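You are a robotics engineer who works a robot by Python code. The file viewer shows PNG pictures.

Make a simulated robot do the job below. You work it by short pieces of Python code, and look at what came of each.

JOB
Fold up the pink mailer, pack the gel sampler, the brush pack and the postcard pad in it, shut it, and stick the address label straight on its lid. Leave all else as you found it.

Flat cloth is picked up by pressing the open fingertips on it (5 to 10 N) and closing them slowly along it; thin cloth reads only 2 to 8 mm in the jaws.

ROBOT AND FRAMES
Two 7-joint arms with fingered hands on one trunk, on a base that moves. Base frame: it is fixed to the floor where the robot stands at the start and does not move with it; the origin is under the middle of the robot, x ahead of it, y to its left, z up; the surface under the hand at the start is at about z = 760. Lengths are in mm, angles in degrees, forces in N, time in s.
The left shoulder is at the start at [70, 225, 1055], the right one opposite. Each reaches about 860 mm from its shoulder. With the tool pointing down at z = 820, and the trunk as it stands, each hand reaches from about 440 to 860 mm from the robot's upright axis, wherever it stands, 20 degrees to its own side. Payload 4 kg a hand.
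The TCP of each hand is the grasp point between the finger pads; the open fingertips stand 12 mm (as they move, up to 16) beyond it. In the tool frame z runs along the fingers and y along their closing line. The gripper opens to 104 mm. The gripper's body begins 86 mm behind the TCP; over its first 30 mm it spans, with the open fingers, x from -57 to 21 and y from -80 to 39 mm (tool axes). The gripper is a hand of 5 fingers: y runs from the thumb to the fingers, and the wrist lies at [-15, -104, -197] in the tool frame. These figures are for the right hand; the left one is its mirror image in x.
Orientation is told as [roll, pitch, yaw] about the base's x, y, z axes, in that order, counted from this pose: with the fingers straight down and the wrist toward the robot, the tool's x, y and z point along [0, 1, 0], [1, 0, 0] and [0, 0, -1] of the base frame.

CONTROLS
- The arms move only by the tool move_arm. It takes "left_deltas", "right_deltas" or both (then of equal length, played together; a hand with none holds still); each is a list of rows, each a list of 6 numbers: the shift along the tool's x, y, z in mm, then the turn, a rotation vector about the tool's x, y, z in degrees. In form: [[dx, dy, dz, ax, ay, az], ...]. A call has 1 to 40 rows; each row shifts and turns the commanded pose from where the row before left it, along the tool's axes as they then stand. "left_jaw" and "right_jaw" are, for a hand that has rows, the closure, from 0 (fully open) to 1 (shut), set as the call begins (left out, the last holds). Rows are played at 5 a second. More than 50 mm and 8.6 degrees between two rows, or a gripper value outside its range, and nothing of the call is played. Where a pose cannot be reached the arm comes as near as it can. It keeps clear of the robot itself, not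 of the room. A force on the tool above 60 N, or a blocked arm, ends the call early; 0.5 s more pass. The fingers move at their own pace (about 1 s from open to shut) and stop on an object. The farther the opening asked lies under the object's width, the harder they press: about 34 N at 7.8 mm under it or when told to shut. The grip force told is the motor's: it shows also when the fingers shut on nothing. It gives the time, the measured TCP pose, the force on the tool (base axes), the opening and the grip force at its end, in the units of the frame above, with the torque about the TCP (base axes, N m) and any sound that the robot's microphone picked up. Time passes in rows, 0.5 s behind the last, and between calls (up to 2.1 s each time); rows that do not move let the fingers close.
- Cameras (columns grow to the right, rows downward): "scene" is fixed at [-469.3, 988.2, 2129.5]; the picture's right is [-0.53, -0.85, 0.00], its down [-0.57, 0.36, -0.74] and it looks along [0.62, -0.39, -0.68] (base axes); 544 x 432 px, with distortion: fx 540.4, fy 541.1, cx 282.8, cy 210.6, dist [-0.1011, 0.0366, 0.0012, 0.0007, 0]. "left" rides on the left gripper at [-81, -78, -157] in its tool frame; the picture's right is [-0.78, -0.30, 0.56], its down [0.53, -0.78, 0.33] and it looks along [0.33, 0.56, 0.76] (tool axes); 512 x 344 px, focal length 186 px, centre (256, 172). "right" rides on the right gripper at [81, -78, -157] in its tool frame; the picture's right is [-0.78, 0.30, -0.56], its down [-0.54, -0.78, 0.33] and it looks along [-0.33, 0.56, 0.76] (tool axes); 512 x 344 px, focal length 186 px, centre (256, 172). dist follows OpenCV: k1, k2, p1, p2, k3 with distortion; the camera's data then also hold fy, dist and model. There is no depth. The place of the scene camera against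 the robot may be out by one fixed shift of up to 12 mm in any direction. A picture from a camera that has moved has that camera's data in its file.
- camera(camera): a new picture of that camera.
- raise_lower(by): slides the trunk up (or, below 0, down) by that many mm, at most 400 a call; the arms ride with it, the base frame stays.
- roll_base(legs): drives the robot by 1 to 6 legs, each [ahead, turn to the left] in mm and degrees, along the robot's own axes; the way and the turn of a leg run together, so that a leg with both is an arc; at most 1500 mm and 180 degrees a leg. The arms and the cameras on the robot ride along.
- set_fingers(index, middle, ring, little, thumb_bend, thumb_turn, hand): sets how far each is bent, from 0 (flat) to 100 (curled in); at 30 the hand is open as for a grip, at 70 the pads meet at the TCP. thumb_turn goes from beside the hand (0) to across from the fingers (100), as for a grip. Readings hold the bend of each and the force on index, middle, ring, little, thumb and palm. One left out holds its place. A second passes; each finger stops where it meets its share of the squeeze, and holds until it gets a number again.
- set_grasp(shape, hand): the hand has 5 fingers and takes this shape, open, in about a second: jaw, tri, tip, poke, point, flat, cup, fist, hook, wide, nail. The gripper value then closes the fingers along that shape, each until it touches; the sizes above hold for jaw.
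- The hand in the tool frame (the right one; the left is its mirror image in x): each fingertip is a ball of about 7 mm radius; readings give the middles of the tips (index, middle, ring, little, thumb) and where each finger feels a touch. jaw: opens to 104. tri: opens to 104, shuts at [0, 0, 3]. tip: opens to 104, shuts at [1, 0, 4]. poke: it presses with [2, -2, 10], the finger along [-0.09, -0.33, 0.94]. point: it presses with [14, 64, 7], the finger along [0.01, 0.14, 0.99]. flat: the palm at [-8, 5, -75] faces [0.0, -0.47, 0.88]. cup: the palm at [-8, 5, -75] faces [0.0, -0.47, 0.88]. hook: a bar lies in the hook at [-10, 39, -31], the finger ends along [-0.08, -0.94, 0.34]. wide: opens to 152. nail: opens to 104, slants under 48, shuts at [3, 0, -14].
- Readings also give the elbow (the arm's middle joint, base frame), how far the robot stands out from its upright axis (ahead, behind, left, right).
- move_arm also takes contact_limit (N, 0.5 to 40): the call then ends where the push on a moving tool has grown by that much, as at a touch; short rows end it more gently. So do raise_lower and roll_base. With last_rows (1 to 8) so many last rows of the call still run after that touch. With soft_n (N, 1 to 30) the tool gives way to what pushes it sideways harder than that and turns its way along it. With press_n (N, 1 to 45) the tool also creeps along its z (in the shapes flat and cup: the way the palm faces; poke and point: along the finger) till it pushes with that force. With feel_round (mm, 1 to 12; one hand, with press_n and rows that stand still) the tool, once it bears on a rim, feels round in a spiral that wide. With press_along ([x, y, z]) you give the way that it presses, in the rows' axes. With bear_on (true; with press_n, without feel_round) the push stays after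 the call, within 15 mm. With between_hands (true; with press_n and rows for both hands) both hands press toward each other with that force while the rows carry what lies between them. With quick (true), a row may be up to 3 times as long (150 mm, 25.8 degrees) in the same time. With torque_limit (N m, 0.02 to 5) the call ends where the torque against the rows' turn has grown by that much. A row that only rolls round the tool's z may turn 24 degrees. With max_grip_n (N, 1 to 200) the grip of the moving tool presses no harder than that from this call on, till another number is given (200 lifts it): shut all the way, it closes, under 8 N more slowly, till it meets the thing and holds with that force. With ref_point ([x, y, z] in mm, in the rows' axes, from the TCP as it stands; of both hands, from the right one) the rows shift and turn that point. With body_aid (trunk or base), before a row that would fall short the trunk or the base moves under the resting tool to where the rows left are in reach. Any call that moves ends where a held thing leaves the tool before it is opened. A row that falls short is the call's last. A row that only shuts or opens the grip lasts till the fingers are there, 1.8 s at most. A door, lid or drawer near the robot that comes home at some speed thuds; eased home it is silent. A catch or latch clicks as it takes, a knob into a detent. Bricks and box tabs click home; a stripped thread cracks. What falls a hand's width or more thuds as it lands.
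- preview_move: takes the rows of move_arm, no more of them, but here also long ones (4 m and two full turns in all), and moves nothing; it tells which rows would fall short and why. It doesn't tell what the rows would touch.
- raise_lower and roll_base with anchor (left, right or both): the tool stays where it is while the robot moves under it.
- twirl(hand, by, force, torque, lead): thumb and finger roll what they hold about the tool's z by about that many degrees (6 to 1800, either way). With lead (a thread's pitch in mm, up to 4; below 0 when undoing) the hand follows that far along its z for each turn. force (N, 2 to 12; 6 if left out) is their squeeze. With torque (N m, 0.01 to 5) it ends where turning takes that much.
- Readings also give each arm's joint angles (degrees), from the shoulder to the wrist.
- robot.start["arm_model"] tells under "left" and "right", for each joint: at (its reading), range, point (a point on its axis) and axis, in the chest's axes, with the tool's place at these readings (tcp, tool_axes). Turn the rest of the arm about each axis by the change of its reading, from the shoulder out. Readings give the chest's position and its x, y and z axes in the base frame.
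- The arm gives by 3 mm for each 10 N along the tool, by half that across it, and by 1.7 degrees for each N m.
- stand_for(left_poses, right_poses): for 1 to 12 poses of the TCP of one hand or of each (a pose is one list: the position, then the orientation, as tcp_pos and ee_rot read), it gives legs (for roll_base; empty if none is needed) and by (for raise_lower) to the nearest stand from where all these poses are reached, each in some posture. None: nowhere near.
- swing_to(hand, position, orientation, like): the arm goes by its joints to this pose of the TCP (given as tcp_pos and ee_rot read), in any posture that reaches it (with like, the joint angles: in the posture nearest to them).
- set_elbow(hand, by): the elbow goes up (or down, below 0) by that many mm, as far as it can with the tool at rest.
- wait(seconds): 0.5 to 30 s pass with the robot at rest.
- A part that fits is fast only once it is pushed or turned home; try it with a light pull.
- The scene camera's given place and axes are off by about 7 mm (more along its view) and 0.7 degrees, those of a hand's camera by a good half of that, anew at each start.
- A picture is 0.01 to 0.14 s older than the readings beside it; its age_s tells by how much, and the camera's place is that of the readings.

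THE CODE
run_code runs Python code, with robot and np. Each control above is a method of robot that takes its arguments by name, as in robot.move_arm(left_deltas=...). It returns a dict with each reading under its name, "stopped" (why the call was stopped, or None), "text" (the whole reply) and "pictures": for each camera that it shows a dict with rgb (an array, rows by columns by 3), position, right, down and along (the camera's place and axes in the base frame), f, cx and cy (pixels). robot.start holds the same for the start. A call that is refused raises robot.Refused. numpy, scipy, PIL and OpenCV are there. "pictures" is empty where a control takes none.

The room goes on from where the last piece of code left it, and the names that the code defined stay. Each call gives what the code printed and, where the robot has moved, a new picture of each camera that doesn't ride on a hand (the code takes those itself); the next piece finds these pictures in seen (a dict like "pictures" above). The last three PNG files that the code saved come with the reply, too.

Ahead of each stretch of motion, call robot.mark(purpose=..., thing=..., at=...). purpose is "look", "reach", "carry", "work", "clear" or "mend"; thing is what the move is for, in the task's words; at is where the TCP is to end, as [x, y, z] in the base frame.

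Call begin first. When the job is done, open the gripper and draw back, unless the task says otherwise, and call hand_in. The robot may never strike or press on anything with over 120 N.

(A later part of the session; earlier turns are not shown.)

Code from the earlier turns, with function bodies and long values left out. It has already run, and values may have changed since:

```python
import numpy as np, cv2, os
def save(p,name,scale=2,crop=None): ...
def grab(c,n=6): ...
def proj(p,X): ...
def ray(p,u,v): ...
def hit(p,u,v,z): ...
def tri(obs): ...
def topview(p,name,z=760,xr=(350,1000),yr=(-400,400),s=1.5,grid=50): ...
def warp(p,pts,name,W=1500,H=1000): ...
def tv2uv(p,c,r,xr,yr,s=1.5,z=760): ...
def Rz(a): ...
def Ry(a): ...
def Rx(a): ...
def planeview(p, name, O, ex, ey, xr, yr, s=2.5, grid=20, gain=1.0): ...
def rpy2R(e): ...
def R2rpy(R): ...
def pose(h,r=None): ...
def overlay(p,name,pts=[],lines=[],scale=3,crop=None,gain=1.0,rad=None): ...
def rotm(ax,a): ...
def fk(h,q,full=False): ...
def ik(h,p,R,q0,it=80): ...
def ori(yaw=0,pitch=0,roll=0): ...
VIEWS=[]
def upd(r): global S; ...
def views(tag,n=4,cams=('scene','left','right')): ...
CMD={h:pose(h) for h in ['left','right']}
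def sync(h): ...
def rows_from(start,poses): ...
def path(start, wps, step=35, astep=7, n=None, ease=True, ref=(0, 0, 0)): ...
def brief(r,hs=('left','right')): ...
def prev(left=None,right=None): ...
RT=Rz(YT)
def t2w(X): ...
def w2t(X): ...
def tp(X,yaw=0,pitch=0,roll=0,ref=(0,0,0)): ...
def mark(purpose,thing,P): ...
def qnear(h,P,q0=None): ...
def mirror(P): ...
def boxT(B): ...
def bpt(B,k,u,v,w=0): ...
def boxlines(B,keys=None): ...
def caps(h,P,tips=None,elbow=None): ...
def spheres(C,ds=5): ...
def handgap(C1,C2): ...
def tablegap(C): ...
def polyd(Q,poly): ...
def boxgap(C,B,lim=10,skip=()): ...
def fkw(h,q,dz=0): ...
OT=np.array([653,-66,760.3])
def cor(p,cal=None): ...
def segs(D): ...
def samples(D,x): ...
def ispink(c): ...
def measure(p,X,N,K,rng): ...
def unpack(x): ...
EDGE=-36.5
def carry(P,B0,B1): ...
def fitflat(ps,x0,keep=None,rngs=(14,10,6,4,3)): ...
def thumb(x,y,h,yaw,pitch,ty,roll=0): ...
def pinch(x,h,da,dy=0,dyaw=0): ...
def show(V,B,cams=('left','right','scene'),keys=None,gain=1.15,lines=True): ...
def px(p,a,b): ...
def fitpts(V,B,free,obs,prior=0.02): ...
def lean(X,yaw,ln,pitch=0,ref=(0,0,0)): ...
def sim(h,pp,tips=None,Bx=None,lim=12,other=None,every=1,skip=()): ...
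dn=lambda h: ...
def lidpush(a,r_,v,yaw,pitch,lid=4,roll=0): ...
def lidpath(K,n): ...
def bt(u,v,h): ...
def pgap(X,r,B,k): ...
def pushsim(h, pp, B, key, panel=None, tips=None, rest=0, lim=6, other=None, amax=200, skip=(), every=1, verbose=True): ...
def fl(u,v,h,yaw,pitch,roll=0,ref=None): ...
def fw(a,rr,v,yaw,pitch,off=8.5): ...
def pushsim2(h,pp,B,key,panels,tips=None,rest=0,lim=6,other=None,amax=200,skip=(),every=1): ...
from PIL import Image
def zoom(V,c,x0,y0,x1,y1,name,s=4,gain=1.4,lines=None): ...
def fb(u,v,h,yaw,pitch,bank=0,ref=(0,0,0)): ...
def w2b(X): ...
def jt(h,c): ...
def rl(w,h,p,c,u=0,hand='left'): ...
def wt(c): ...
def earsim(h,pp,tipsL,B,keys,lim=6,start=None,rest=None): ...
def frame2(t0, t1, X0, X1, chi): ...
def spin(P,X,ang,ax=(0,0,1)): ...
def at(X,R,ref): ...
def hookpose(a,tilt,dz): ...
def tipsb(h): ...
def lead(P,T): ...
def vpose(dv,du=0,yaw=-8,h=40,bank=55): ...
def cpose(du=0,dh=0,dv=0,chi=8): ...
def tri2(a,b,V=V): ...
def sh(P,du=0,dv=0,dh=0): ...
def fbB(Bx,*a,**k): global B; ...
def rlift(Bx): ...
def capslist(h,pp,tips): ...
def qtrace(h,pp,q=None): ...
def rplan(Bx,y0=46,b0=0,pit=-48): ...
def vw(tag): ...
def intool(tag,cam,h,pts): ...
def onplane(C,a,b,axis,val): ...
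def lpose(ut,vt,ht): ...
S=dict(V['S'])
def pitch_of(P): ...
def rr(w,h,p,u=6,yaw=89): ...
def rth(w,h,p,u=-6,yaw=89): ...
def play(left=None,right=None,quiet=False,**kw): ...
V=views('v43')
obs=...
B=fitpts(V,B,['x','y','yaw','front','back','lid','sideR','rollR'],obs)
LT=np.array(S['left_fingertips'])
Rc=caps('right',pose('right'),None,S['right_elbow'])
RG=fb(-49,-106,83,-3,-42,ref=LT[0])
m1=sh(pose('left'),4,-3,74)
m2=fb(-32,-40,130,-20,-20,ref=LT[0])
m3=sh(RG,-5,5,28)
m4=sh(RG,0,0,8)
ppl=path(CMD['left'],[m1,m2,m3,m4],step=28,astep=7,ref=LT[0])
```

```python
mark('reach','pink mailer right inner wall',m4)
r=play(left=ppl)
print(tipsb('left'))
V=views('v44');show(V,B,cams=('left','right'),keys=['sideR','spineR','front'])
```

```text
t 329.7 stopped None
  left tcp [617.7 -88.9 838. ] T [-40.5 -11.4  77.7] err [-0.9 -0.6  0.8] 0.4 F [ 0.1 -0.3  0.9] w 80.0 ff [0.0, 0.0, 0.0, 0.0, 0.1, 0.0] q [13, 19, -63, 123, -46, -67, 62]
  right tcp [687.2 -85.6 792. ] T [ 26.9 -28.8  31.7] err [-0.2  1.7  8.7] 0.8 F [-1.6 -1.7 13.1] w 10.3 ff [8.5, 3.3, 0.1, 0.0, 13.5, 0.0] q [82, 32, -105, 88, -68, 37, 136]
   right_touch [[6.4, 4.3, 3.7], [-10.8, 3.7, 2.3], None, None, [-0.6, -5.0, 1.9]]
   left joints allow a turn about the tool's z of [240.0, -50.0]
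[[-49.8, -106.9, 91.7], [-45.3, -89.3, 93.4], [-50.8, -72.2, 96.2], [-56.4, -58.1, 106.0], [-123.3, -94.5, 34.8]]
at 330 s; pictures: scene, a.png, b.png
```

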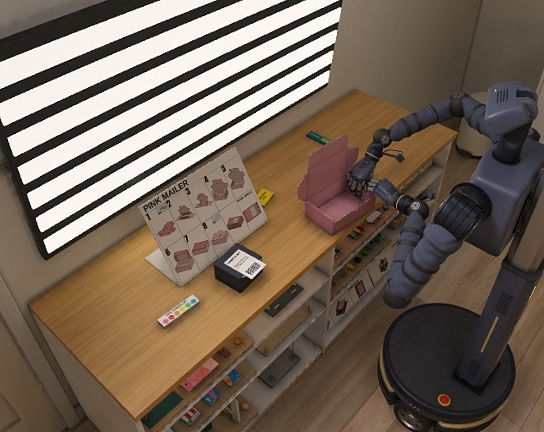

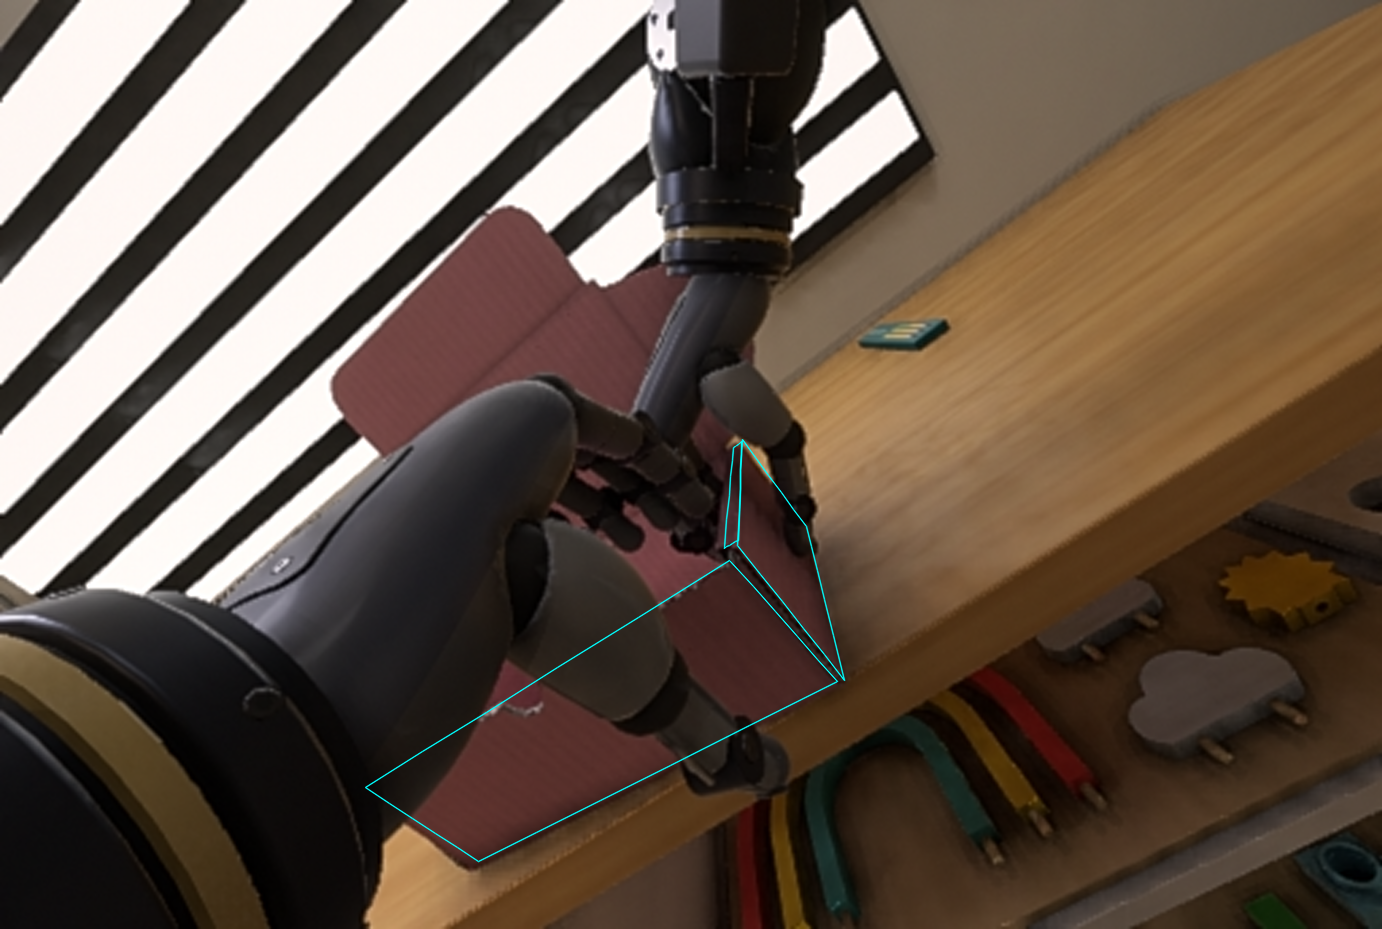

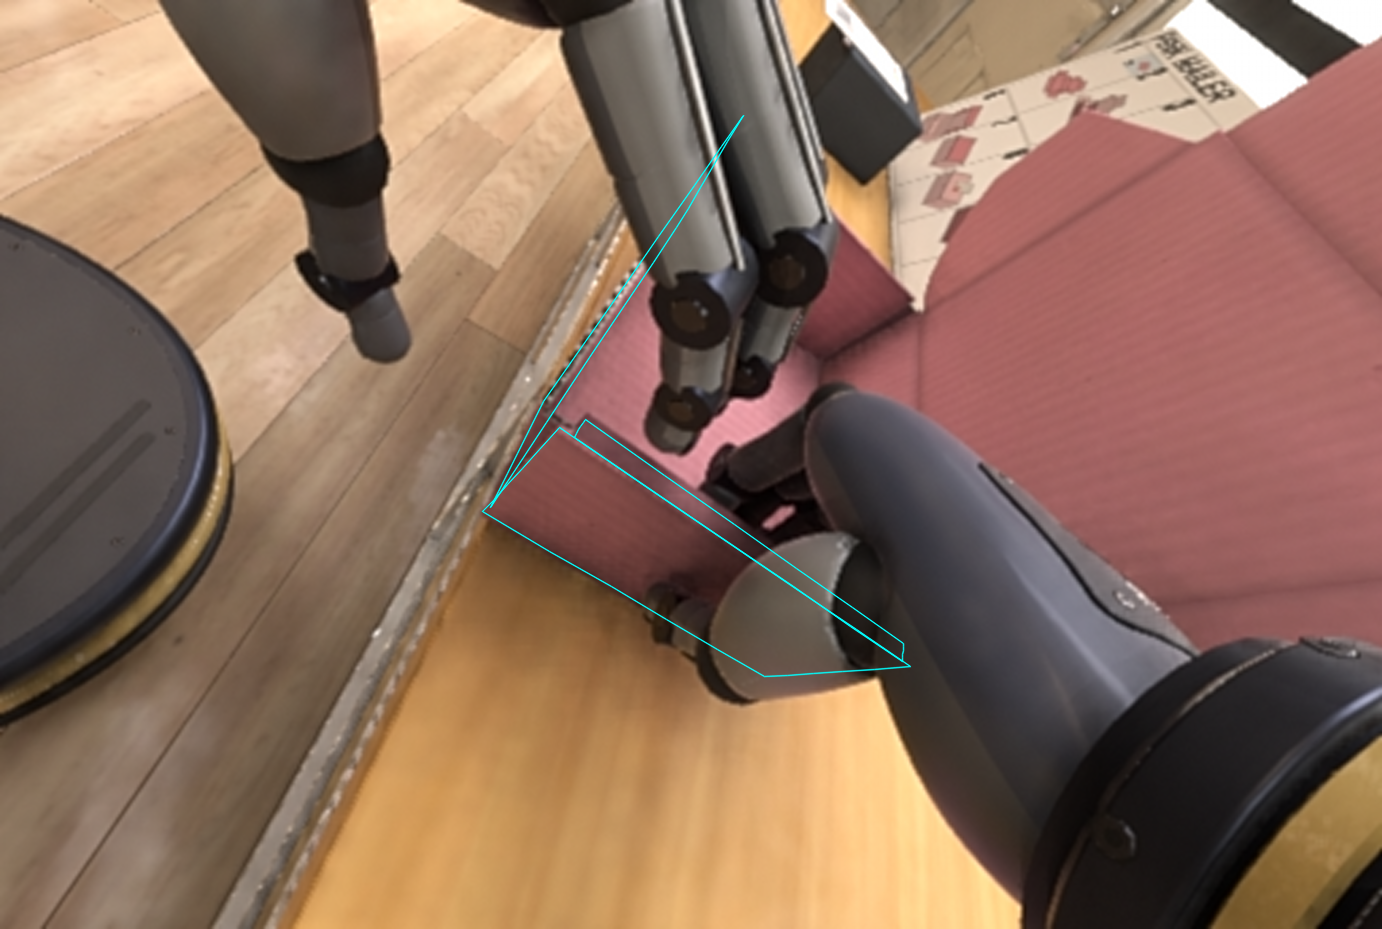

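```python
Pl=pose('left');X=Pl[0]+Pl[1]@np.array(S['left_fingertips'][0]);print(proj(cor(V['right']),X)*2.7)
RG2=sh(RG,0,0.6,-13)
mark('work','pink mailer right inner wall',RG2)
r=play(left=path(CMD['left'],[RG2],n=7)+[RG2]*2,right=path(CMD['right'],[sh(CMD['right'],0,0,6)],n=7))
print(tipsb('left'),tipsb('right'))
V=views('v45');show(V,B,cams=('right',),lines=False);zoom(V,'right',460,300,860,640,'b.png',s=3,gain=1.5)
```

```text
[668.60651433 425.49780865]
t 331.8 stopped None
  left tcp [616.6 -86.5 822.3] T [-40.8  -8.8  62. ] err [-1.3  1.4  6.1] 0.8 F [-4.1  1.5 10.3] w 85.5 ff [9.6, 0.1, 0.0, 0.0, 0.0, 0.1] q [12, 20, -64, 120, -49, -64, 66]
  right tcp [687.5 -86.5 793.6] T [ 26.9 -29.8  33.3] err [-0.2  0.8  4.3] 0.6 F [ 2.4 -0.5  2.6] w 9.9 ff [7.6, 3.1, 0.2, 0.1, 11.5, 0.0] q [82, 32, -106, 88, -68, 38, 136]
   left_mean force [-4.63, 0.59, 10.1]
   left_touch [[-6.9, 30.7, 7.2], None, None, None, None]
   right_mean force [2.09, -0.27, 2.82]
   right_touch [[6.1, 5.5, 2.5], [-11.0, 3.3, 2.2], None, None, [-1.0, -5.0, 2.6]]
   left joints allow a turn about the tool's z of [210.0, -60.0]
   right joints allow a turn about the tool's z of [10.0, -330.0]
[[-45.8, -103.0, 80.8], [-46.2, -86.7, 78.1], [-51.6, -69.6, 80.6], [-57.4, -55.4, 90.3], [-123.3, -92.1, 18.3]] [[-8.1, -100.2, 31.3], [7.7, -99.1, 31.9], [23.1, -97.8, 35.3], [38.3, -98.0, 46.5], [-2.1, -118.6, 31.2]]
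at 332 s; pictures: scene, a.png, b.png
```

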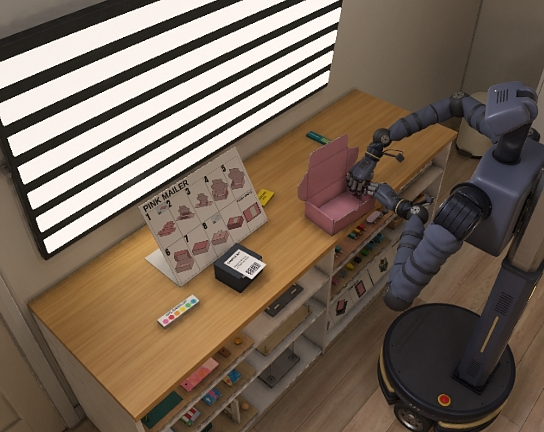

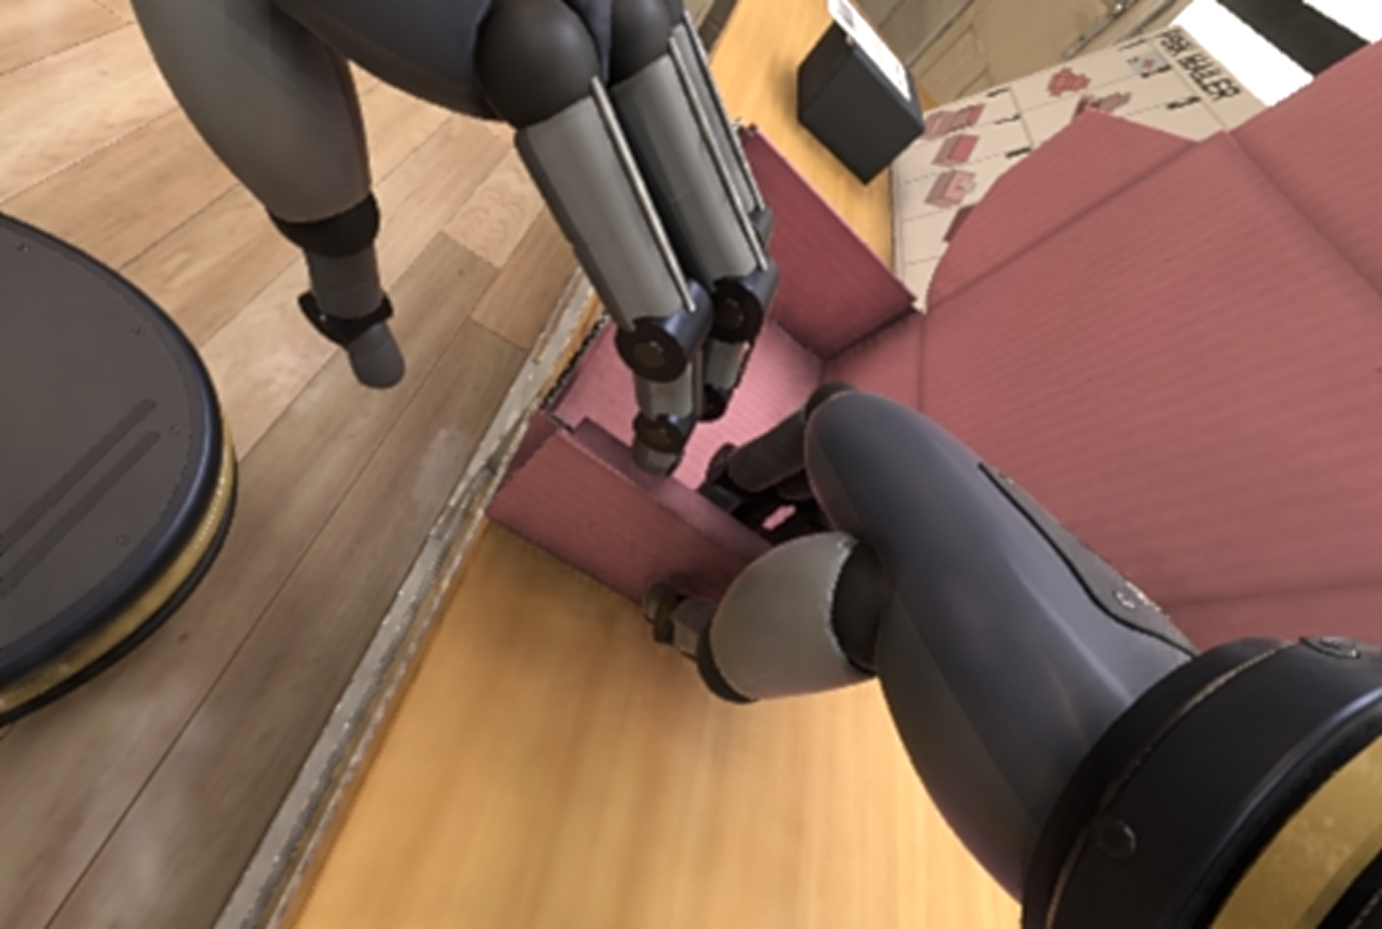

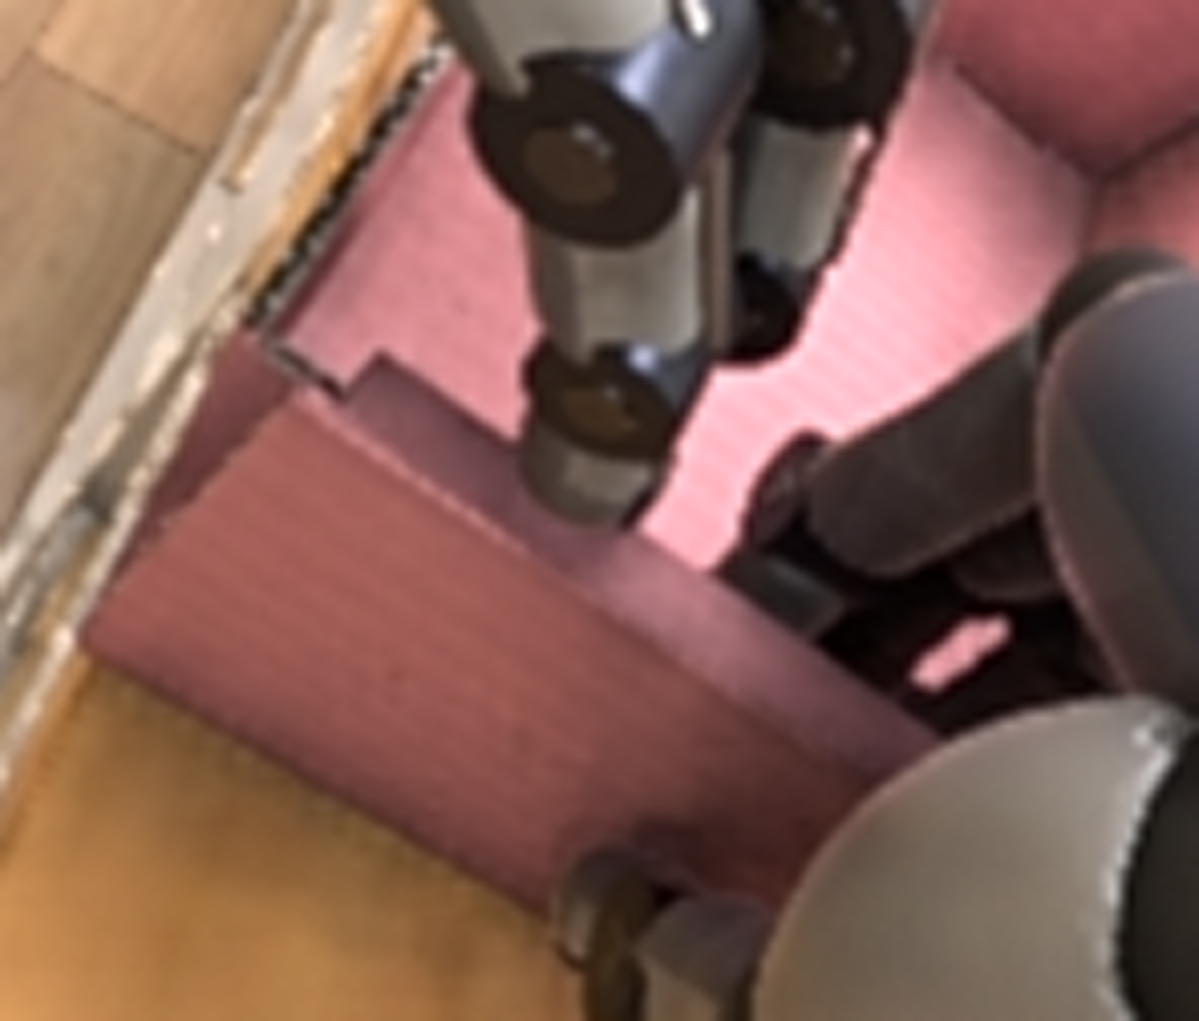

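```python
RG3=sh(RG2,-2,-2,-8)
r=play(left=path(CMD['left'],[RG3],n=4)+[RG3])
print(tipsb('left'))
ok=S['left_finger forces'][0]>12 and 'heard' not in S
if ok:
    r=play(right=[CMD['right']]*4,right_jaw=0.83)
    print(tipsb('left'),tipsb('right'))
V=views('v46');show(V,B,cams=('right','left'),lines=False)
```

```text
t 333.0 stopped None
  left tcp [614.3 -88.  816.1] T [-43.5  -9.6  55.8] err [-1.7  2.4  7.9] 1.3 F [-5.1  3.8 11.3] w 92.5 ff [12.8, 0.0, 0.1, 0.1, 0.0, 0.0] q [11, 20, -64, 119, -51, -63, 68]
  right tcp [687.1 -87.1 792.5] T [ 26.3 -30.2  32.2] err [-0.8  0.3  3.2] 0.6 F [ 3.  -1.5  2.8] w 9.4 ff [7.7, 2.8, 0.2, 0.0, 11.9, 0.0] q [82, 32, -106, 88, -68, 38, 136]
   left_touch [[-6.8, 41.0, 8.6], None, None, None, None]
   right_touch [[6.8, 4.1, 3.9], [-11.6, 4.2, 2.5], None, None, [-1.1, -5.3, 1.8]]
   left joints allow a turn about the tool's z of [140.0, -60.0]
   heard click, click
[[-44.2, -102.9, 79.9], [-48.8, -87.7, 72.1], [-54.4, -70.6, 74.6], [-60.2, -56.4, 84.1], [-125.5, -93.3, 11.7]]
at 333 s; pictures: scene, a.png, b.png
```

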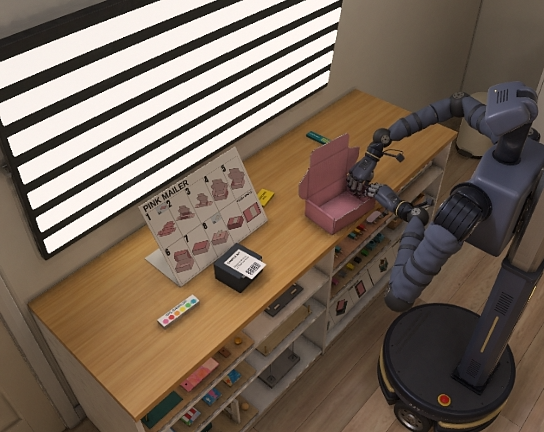

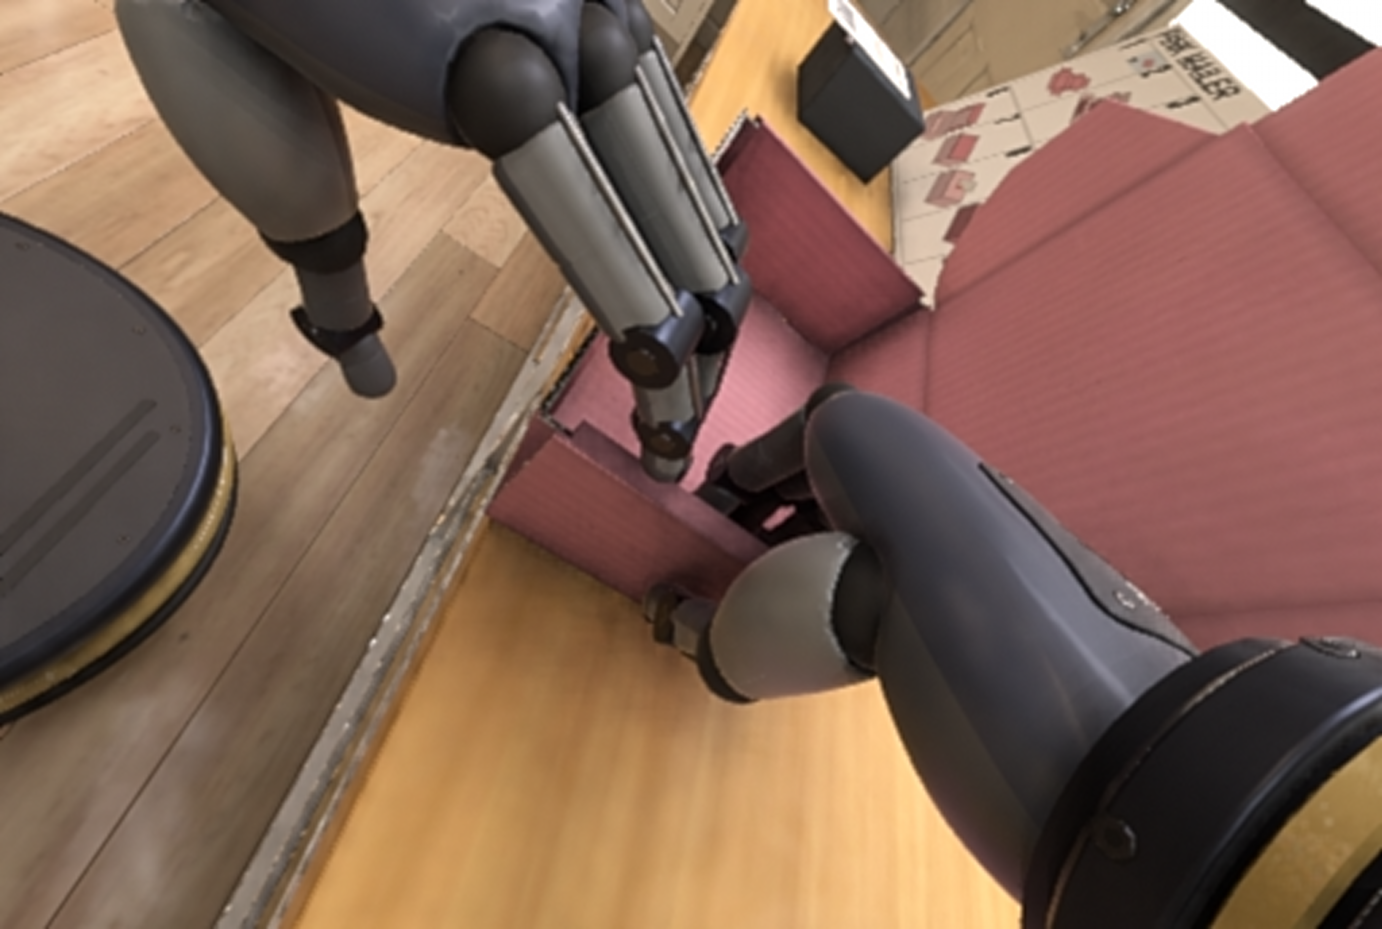

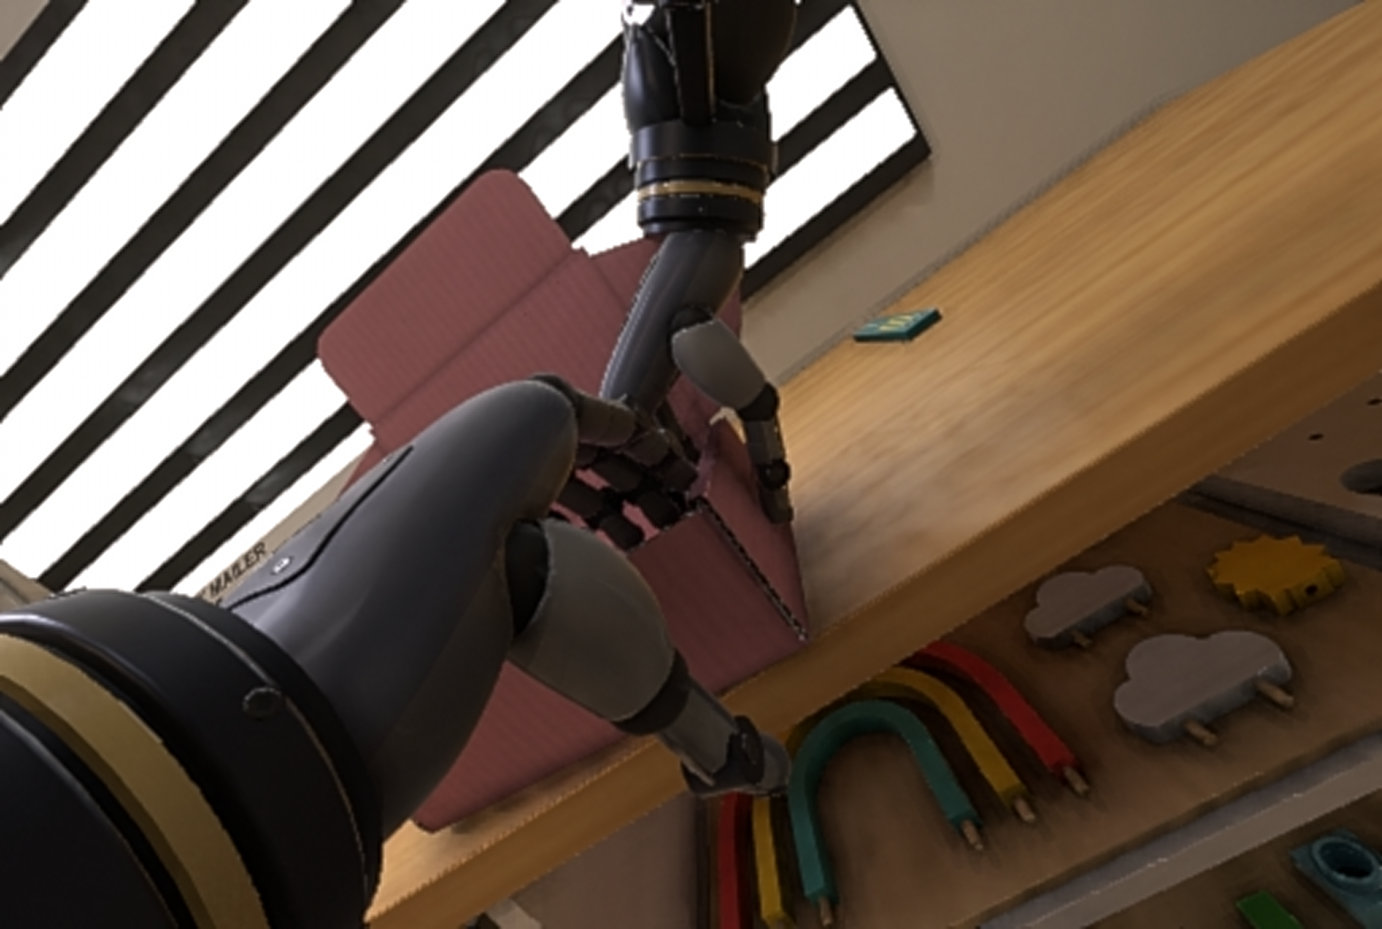

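```python
Vs=views('v47',n=10,cams=('scene',));C=cor(Vs['scene'])
overlay(C,'a.png',scale=12,crop=(140,280,220,340),gain=1.1)
overlay(C,'b.png',scale=12,crop=(200,232,280,300),gain=1.1)
overlay(C,'c.png',scale=9,crop=(245,120,345,215),gain=1.1)
```

```text
at 333 s; pictures: a.png, b.png, c.png
```

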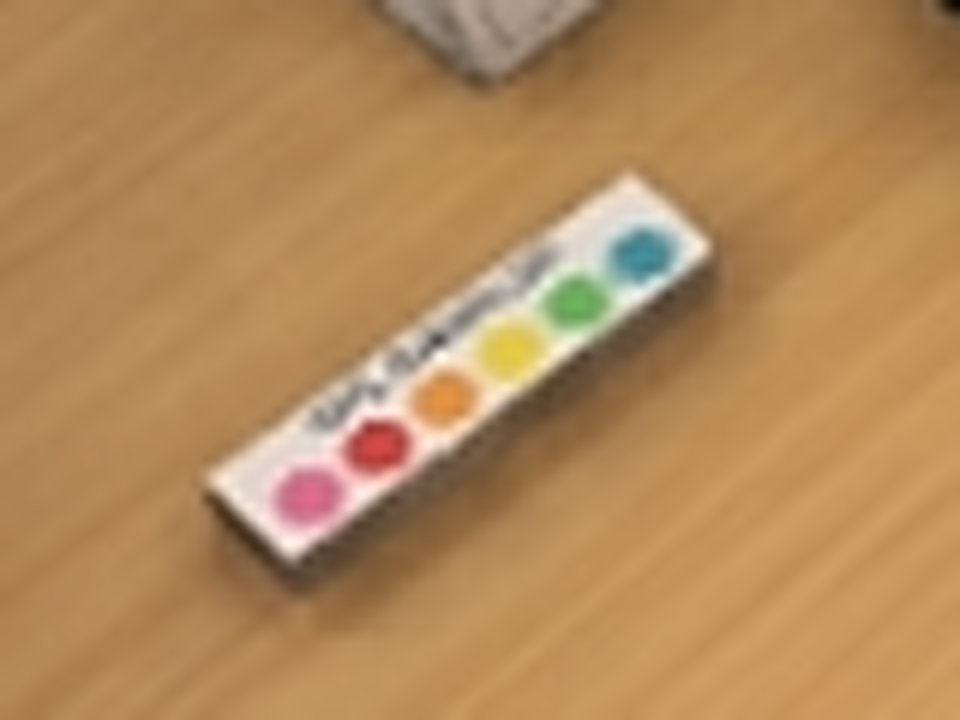

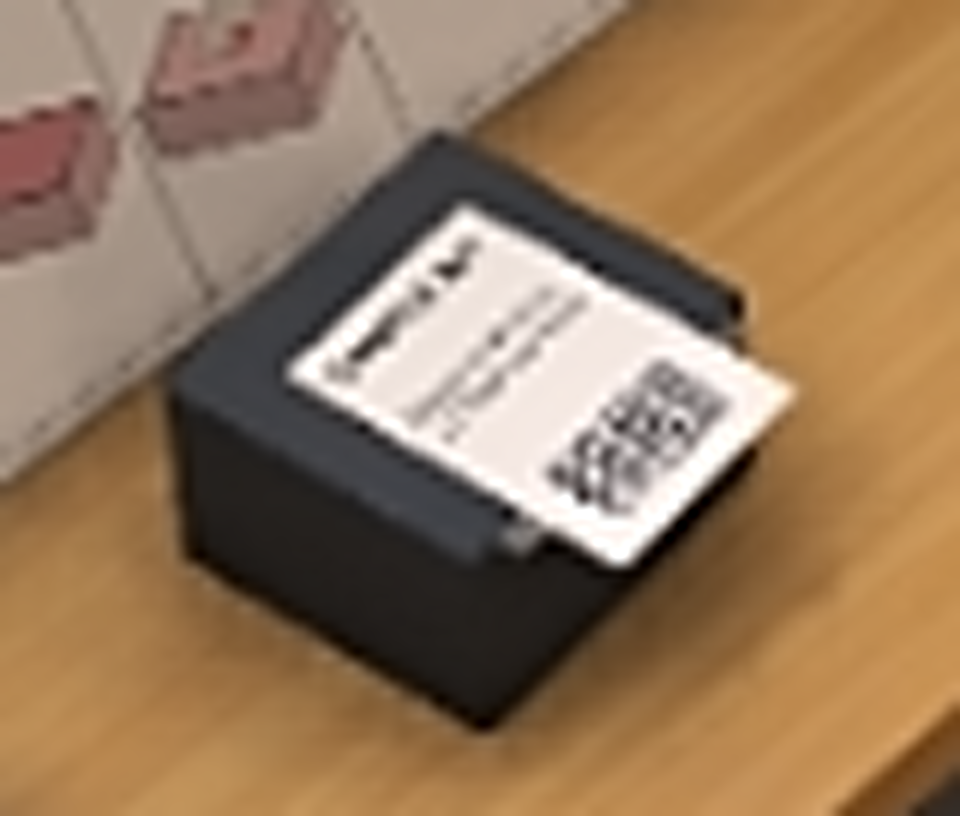

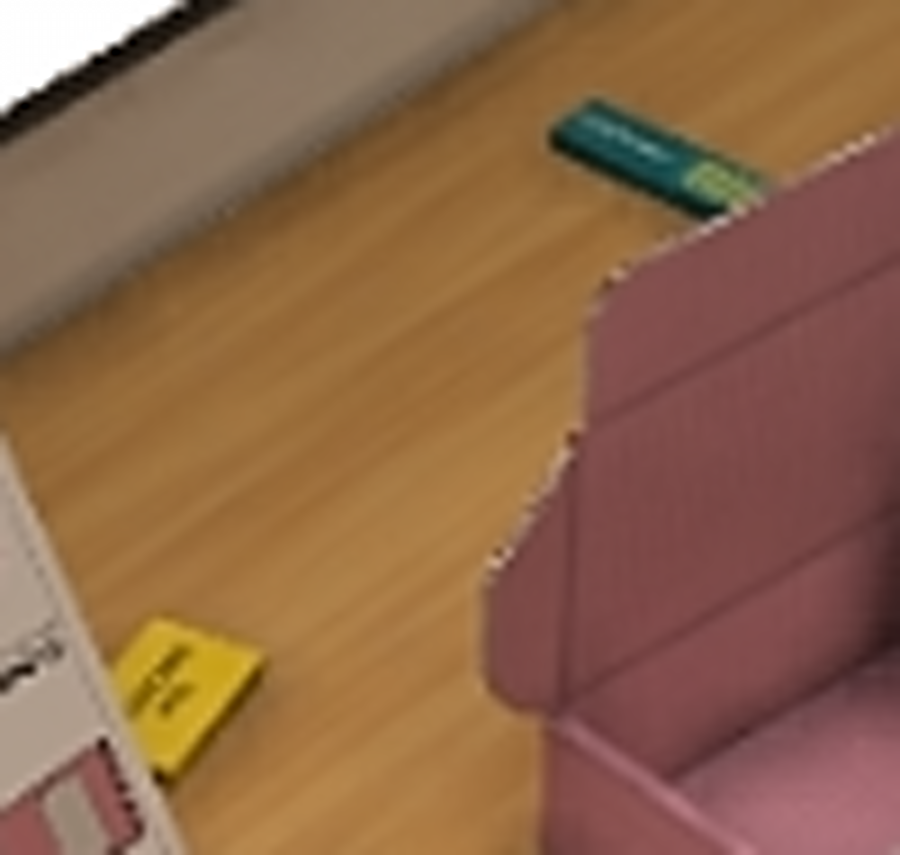

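```python
def sp(a,b,x0,y0,s,h): return w2t(hit(C,(a+.5)/s-.5+x0,(b+.5)/s-.5+y0,OT[2]+h))
print('gel bottom corners',[np.round(sp(a,b,140,280,12,0),1) for a,b in [(297,598),(718,278)]])
for h in (12,16,20):
    G=np.array([sp(a,b,140,280,12,h) for a,b in [(207,483),(293,563),(715,244),(633,170)]]);print(h,np.round(G,1).tolist(),np.round(np.linalg.norm(G-np.roll(G,1,0),axis=1),1),np.round(G.mean(0),1))
print('printer bottom',[np.round(sp(a,b,200,232,12,0),1) for a,b in [(188,556),(484,735),(757,460)]])
for h in (80,85,90):
    G=np.array([sp(a,b,200,232,12,h) for a,b in [(170,385),(478,566),(745,295),(442,128)]]);print('top',h,np.round(G,1).tolist())
    G=np.array([sp(a,b,200,232,12,h) for a,b in [(287,377),(622,570),(798,388),(464,203)]]);print('label',h,np.round(G,1).tolist(),np.round(np.linalg.norm(G-np.roll(G,1,0),axis=1),1))
print('pad',[np.round(sp(a,b,245,120,9,10),1) for a,b in [(160,617),(264,657),(168,778)]])
print('brush',[np.round(sp(a,b,245,120,9,12),1) for a,b in [(549,130),(594,99),(768,185)]])
print([v['tag'] for v in VIEWS])
```

```text
gel bottom corners [array([127. , 855.7,   0. ]), array([121.7, 715.1,  -0. ])]
12 [[163.6, 852.4, 12.0], [128.1, 853.7, 12.0], [122.8, 713.5, 12.0], [157.4, 711.2, 12.0]] [141.4  35.5 140.3  34.7] [143.  782.7  12. ]
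16 [[160.9, 853.9, 16.0], [125.5, 855.2, 16.0], [120.1, 715.3, 16.0], [154.7, 713.0, 16.0]] [141.   35.4 139.9  34.6] [140.3 784.3  16. ]
20 [[158.2, 855.3, 20.0], [122.9, 856.6, 20.0], [117.5, 717.2, 20.0], [152.0, 714.9, 20.0]] [140.6  35.3 139.5  34.5] [137.6 786.   20. ]
printer bottom [array([158.1, 610.3,   0. ]), array([ 53.1, 601.2,   0. ]), array([ 63.9, 480.9,  -0. ])]
top 80 [[150.6, 615.1, 80.0], [45.3, 605.7, 80.0], [57.6, 490.1, 80.0], [162.8, 499.5, 80.0]]
label 80 [[129.3, 592.4, 80.0], [16.3, 582.0, 80.0], [24.4, 505.4, 80.0], [138.3, 515.8, 80.0]] [ 77.2 113.4  77.  114.4]
top 85 [[147.1, 617.9, 85.0], [42.2, 608.5, 85.0], [54.4, 493.4, 85.0], [159.2, 502.8, 85.0]]
label 85 [[125.8, 595.3, 85.0], [13.3, 584.9, 85.0], [21.3, 508.7, 85.0], [134.8, 519.0, 85.0]] [ 76.9 112.9  76.7 114. ]
top 90 [[143.5, 620.7, 90.0], [39.0, 611.4, 90.0], [51.2, 496.7, 90.0], [155.6, 506.0, 90.0]]
label 90 [[122.3, 598.3, 90.0], [10.3, 587.9, 90.0], [18.2, 511.9, 90.0], [131.3, 522.2, 90.0]] [ 76.6 112.5  76.4 113.5]
pad [array([342.5, 178.7,  10. ]), array([291. , 168.8,  10. ]), array([269.8, 252.9,  10. ])]
brush [array([ 447.1, -216. ,   12. ]), array([ 447.4, -251.5,   12. ]), array([ 338.6, -250.1,   12. ])]
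['start', 'stand', 'rpre', 'lhover', 'ltouch', 'drag', 'wide', 'drag2', 'under', 'pinch', 'flat', 'tuck', 'tilt', 'rhover', 'pressed', 'back100', 'backrel', 'rside', 'back145', 'back156', 'backrel2', 'backrel2b', 'earBL', 'prefront', 'front140', 'front150', 'earFL', 'nudged', 'pre_sideL', 'sideL50', 'sideL90', 'rollL110', 'wide', 'earsRa', 'earsRb', 'hook0', 'hook1', 'upright', 'roll120', 'roll130', 'roll155', 'pinchL', 'x2', 'x3', 'x4', 'x5', 'x6', 'x7', 'x8', 'x9', 'x10', 'v0', 'v1', 'v2', 'v3', 'v4', 'v5', 'v6', 'v7', 'v8', 'v8b', 'v9', 'v10', 'v11', 'v12', 'v13', 'v13b', 'v14', 'v15', 'v16', 'v17', 'v18', 'v19', 'v20', 'v21', 'v22', 'v22b', 'v23', 'v24', 'v25', 'v26', 'v27', 'v28', 'v29', 'v30', 'v31', 'v32', 'v33', 'v34', 'v35', 'v36', 'v37', 'v38', 'v39', 'v40', 'v41', 'v42', 'v43', 'v44', 'v45', 'v46', 'v47']
at 333 s; pictures: none, as the robot has not moved
```

```python
V0=vw('stand');C0=cor(V0['scene'])
ex,ey=RT[:,0],RT[:,1]
i1=planeview(C0,None,t2w([0,0,13]),ex,ey,(250,480),(-320,-150),s=3.5)
i2=planeview(cor(vw('v44')['left']),None,t2w([0,0,13]),ex,ey,(250,480),(-320,-150),s=3.5,gain=1.4)
Image.fromarray(np.hstack([i1,i2])).save('a.png')
i1=planeview(C0,None,t2w([0,0,10]),ex,ey,(200,400),(130,340),s=4)
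Image.fromarray(i1).save('b.png')
planeview(C,'c.png',t2w([0,0,0]),ex,ey,(-60,560),(100,950),s=1.4,grid=50)
```

```text
at 333 s; pictures: a.png, b.png, c.png
```

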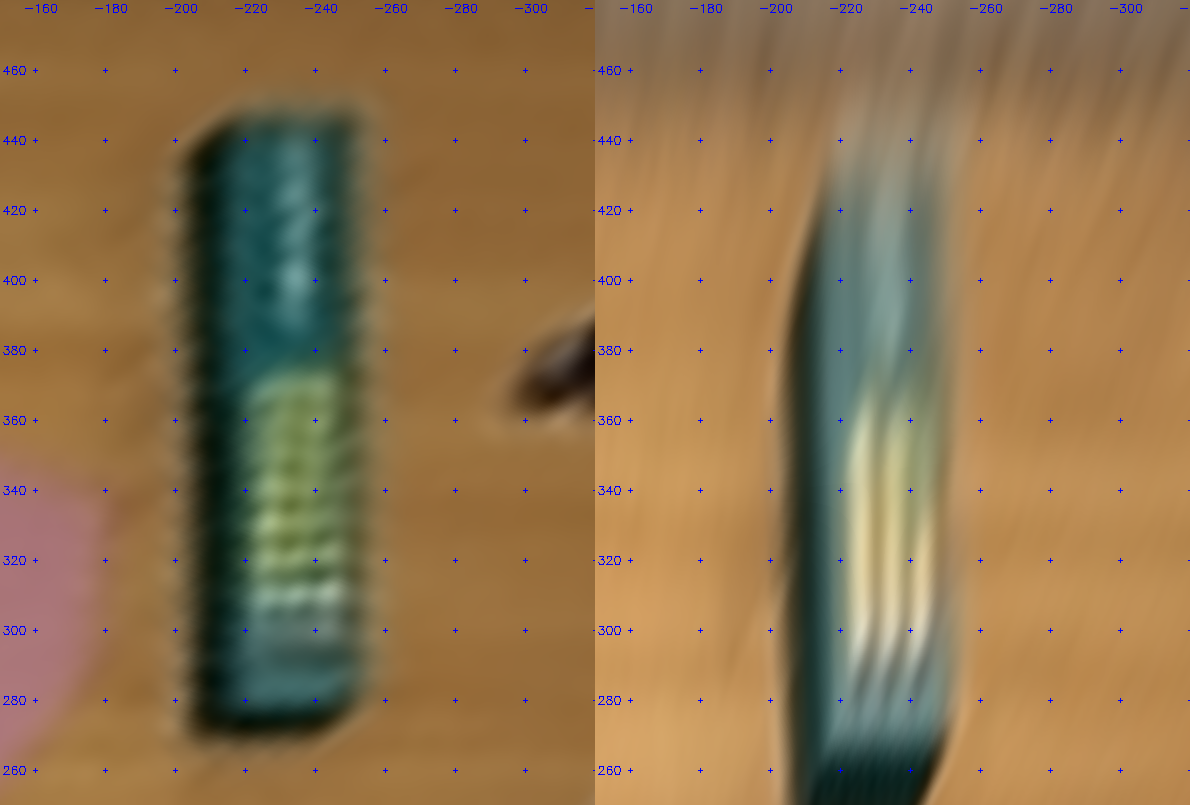

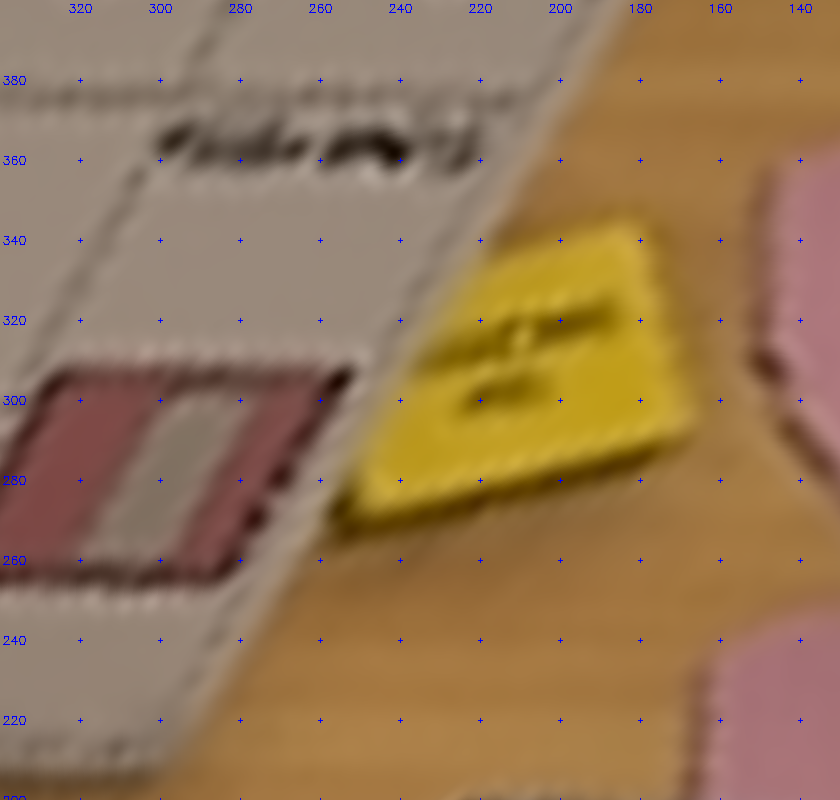

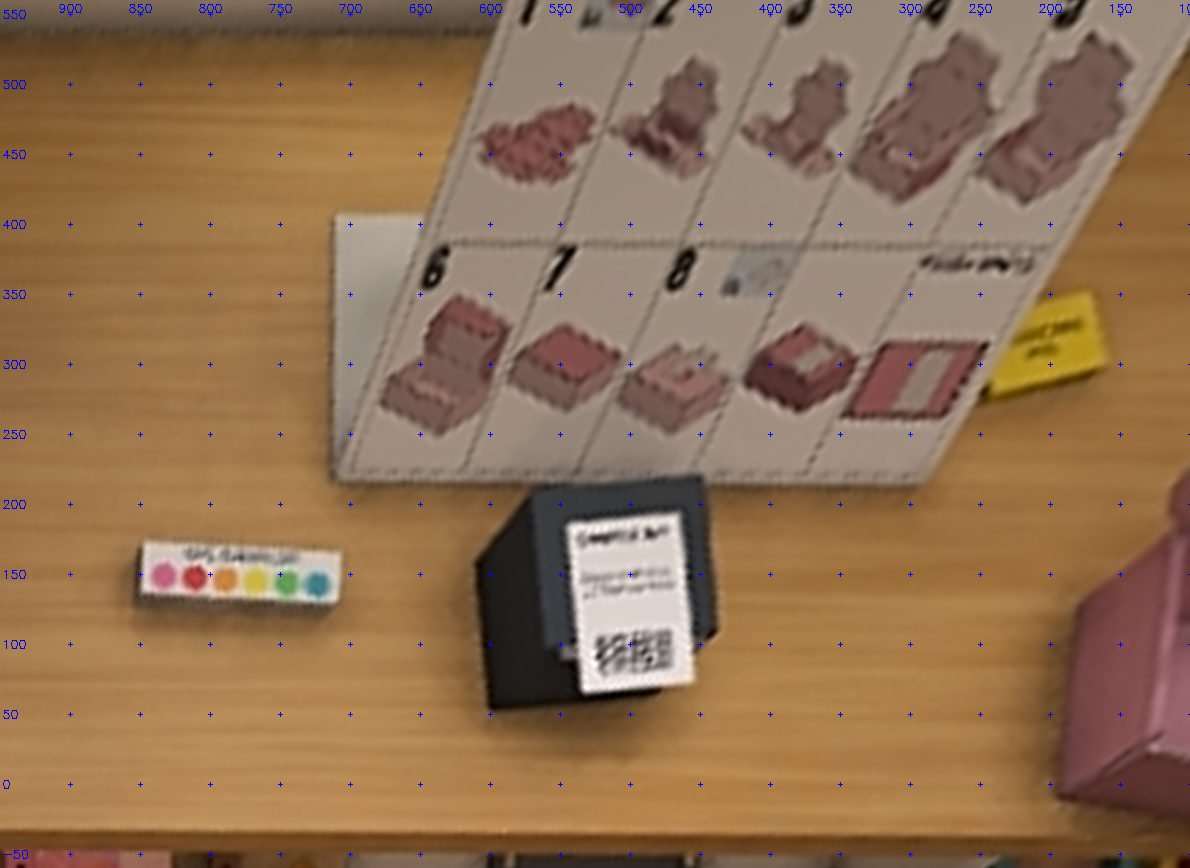

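```python
ax=w2t(np.array([178.8,-207.7,0]));print(ax)
th=np.linspace(0,2*np.pi,60)
L=[[np.array([178.8+270*np.cos(t),-207.7+270*np.sin(t),z]) for t in th] for z in (30,120,200)]
L+=[[t2w([EDGE,y,-760.3]) for y in (-500,900)],[t2w([EDGE,y,-560.3]) for y in (-500,900)]]
overlay(C,'a.png',lines=L,scale=4.5,crop=(260,210,544,432),gain=1.6)
print(robot.start['stands out'])
```

```text
[-494.89483001    4.86181342 -760.3       ]
[689.0, 270.0, 622.0, 388.0]
at 333 s; pictures: a.png
```

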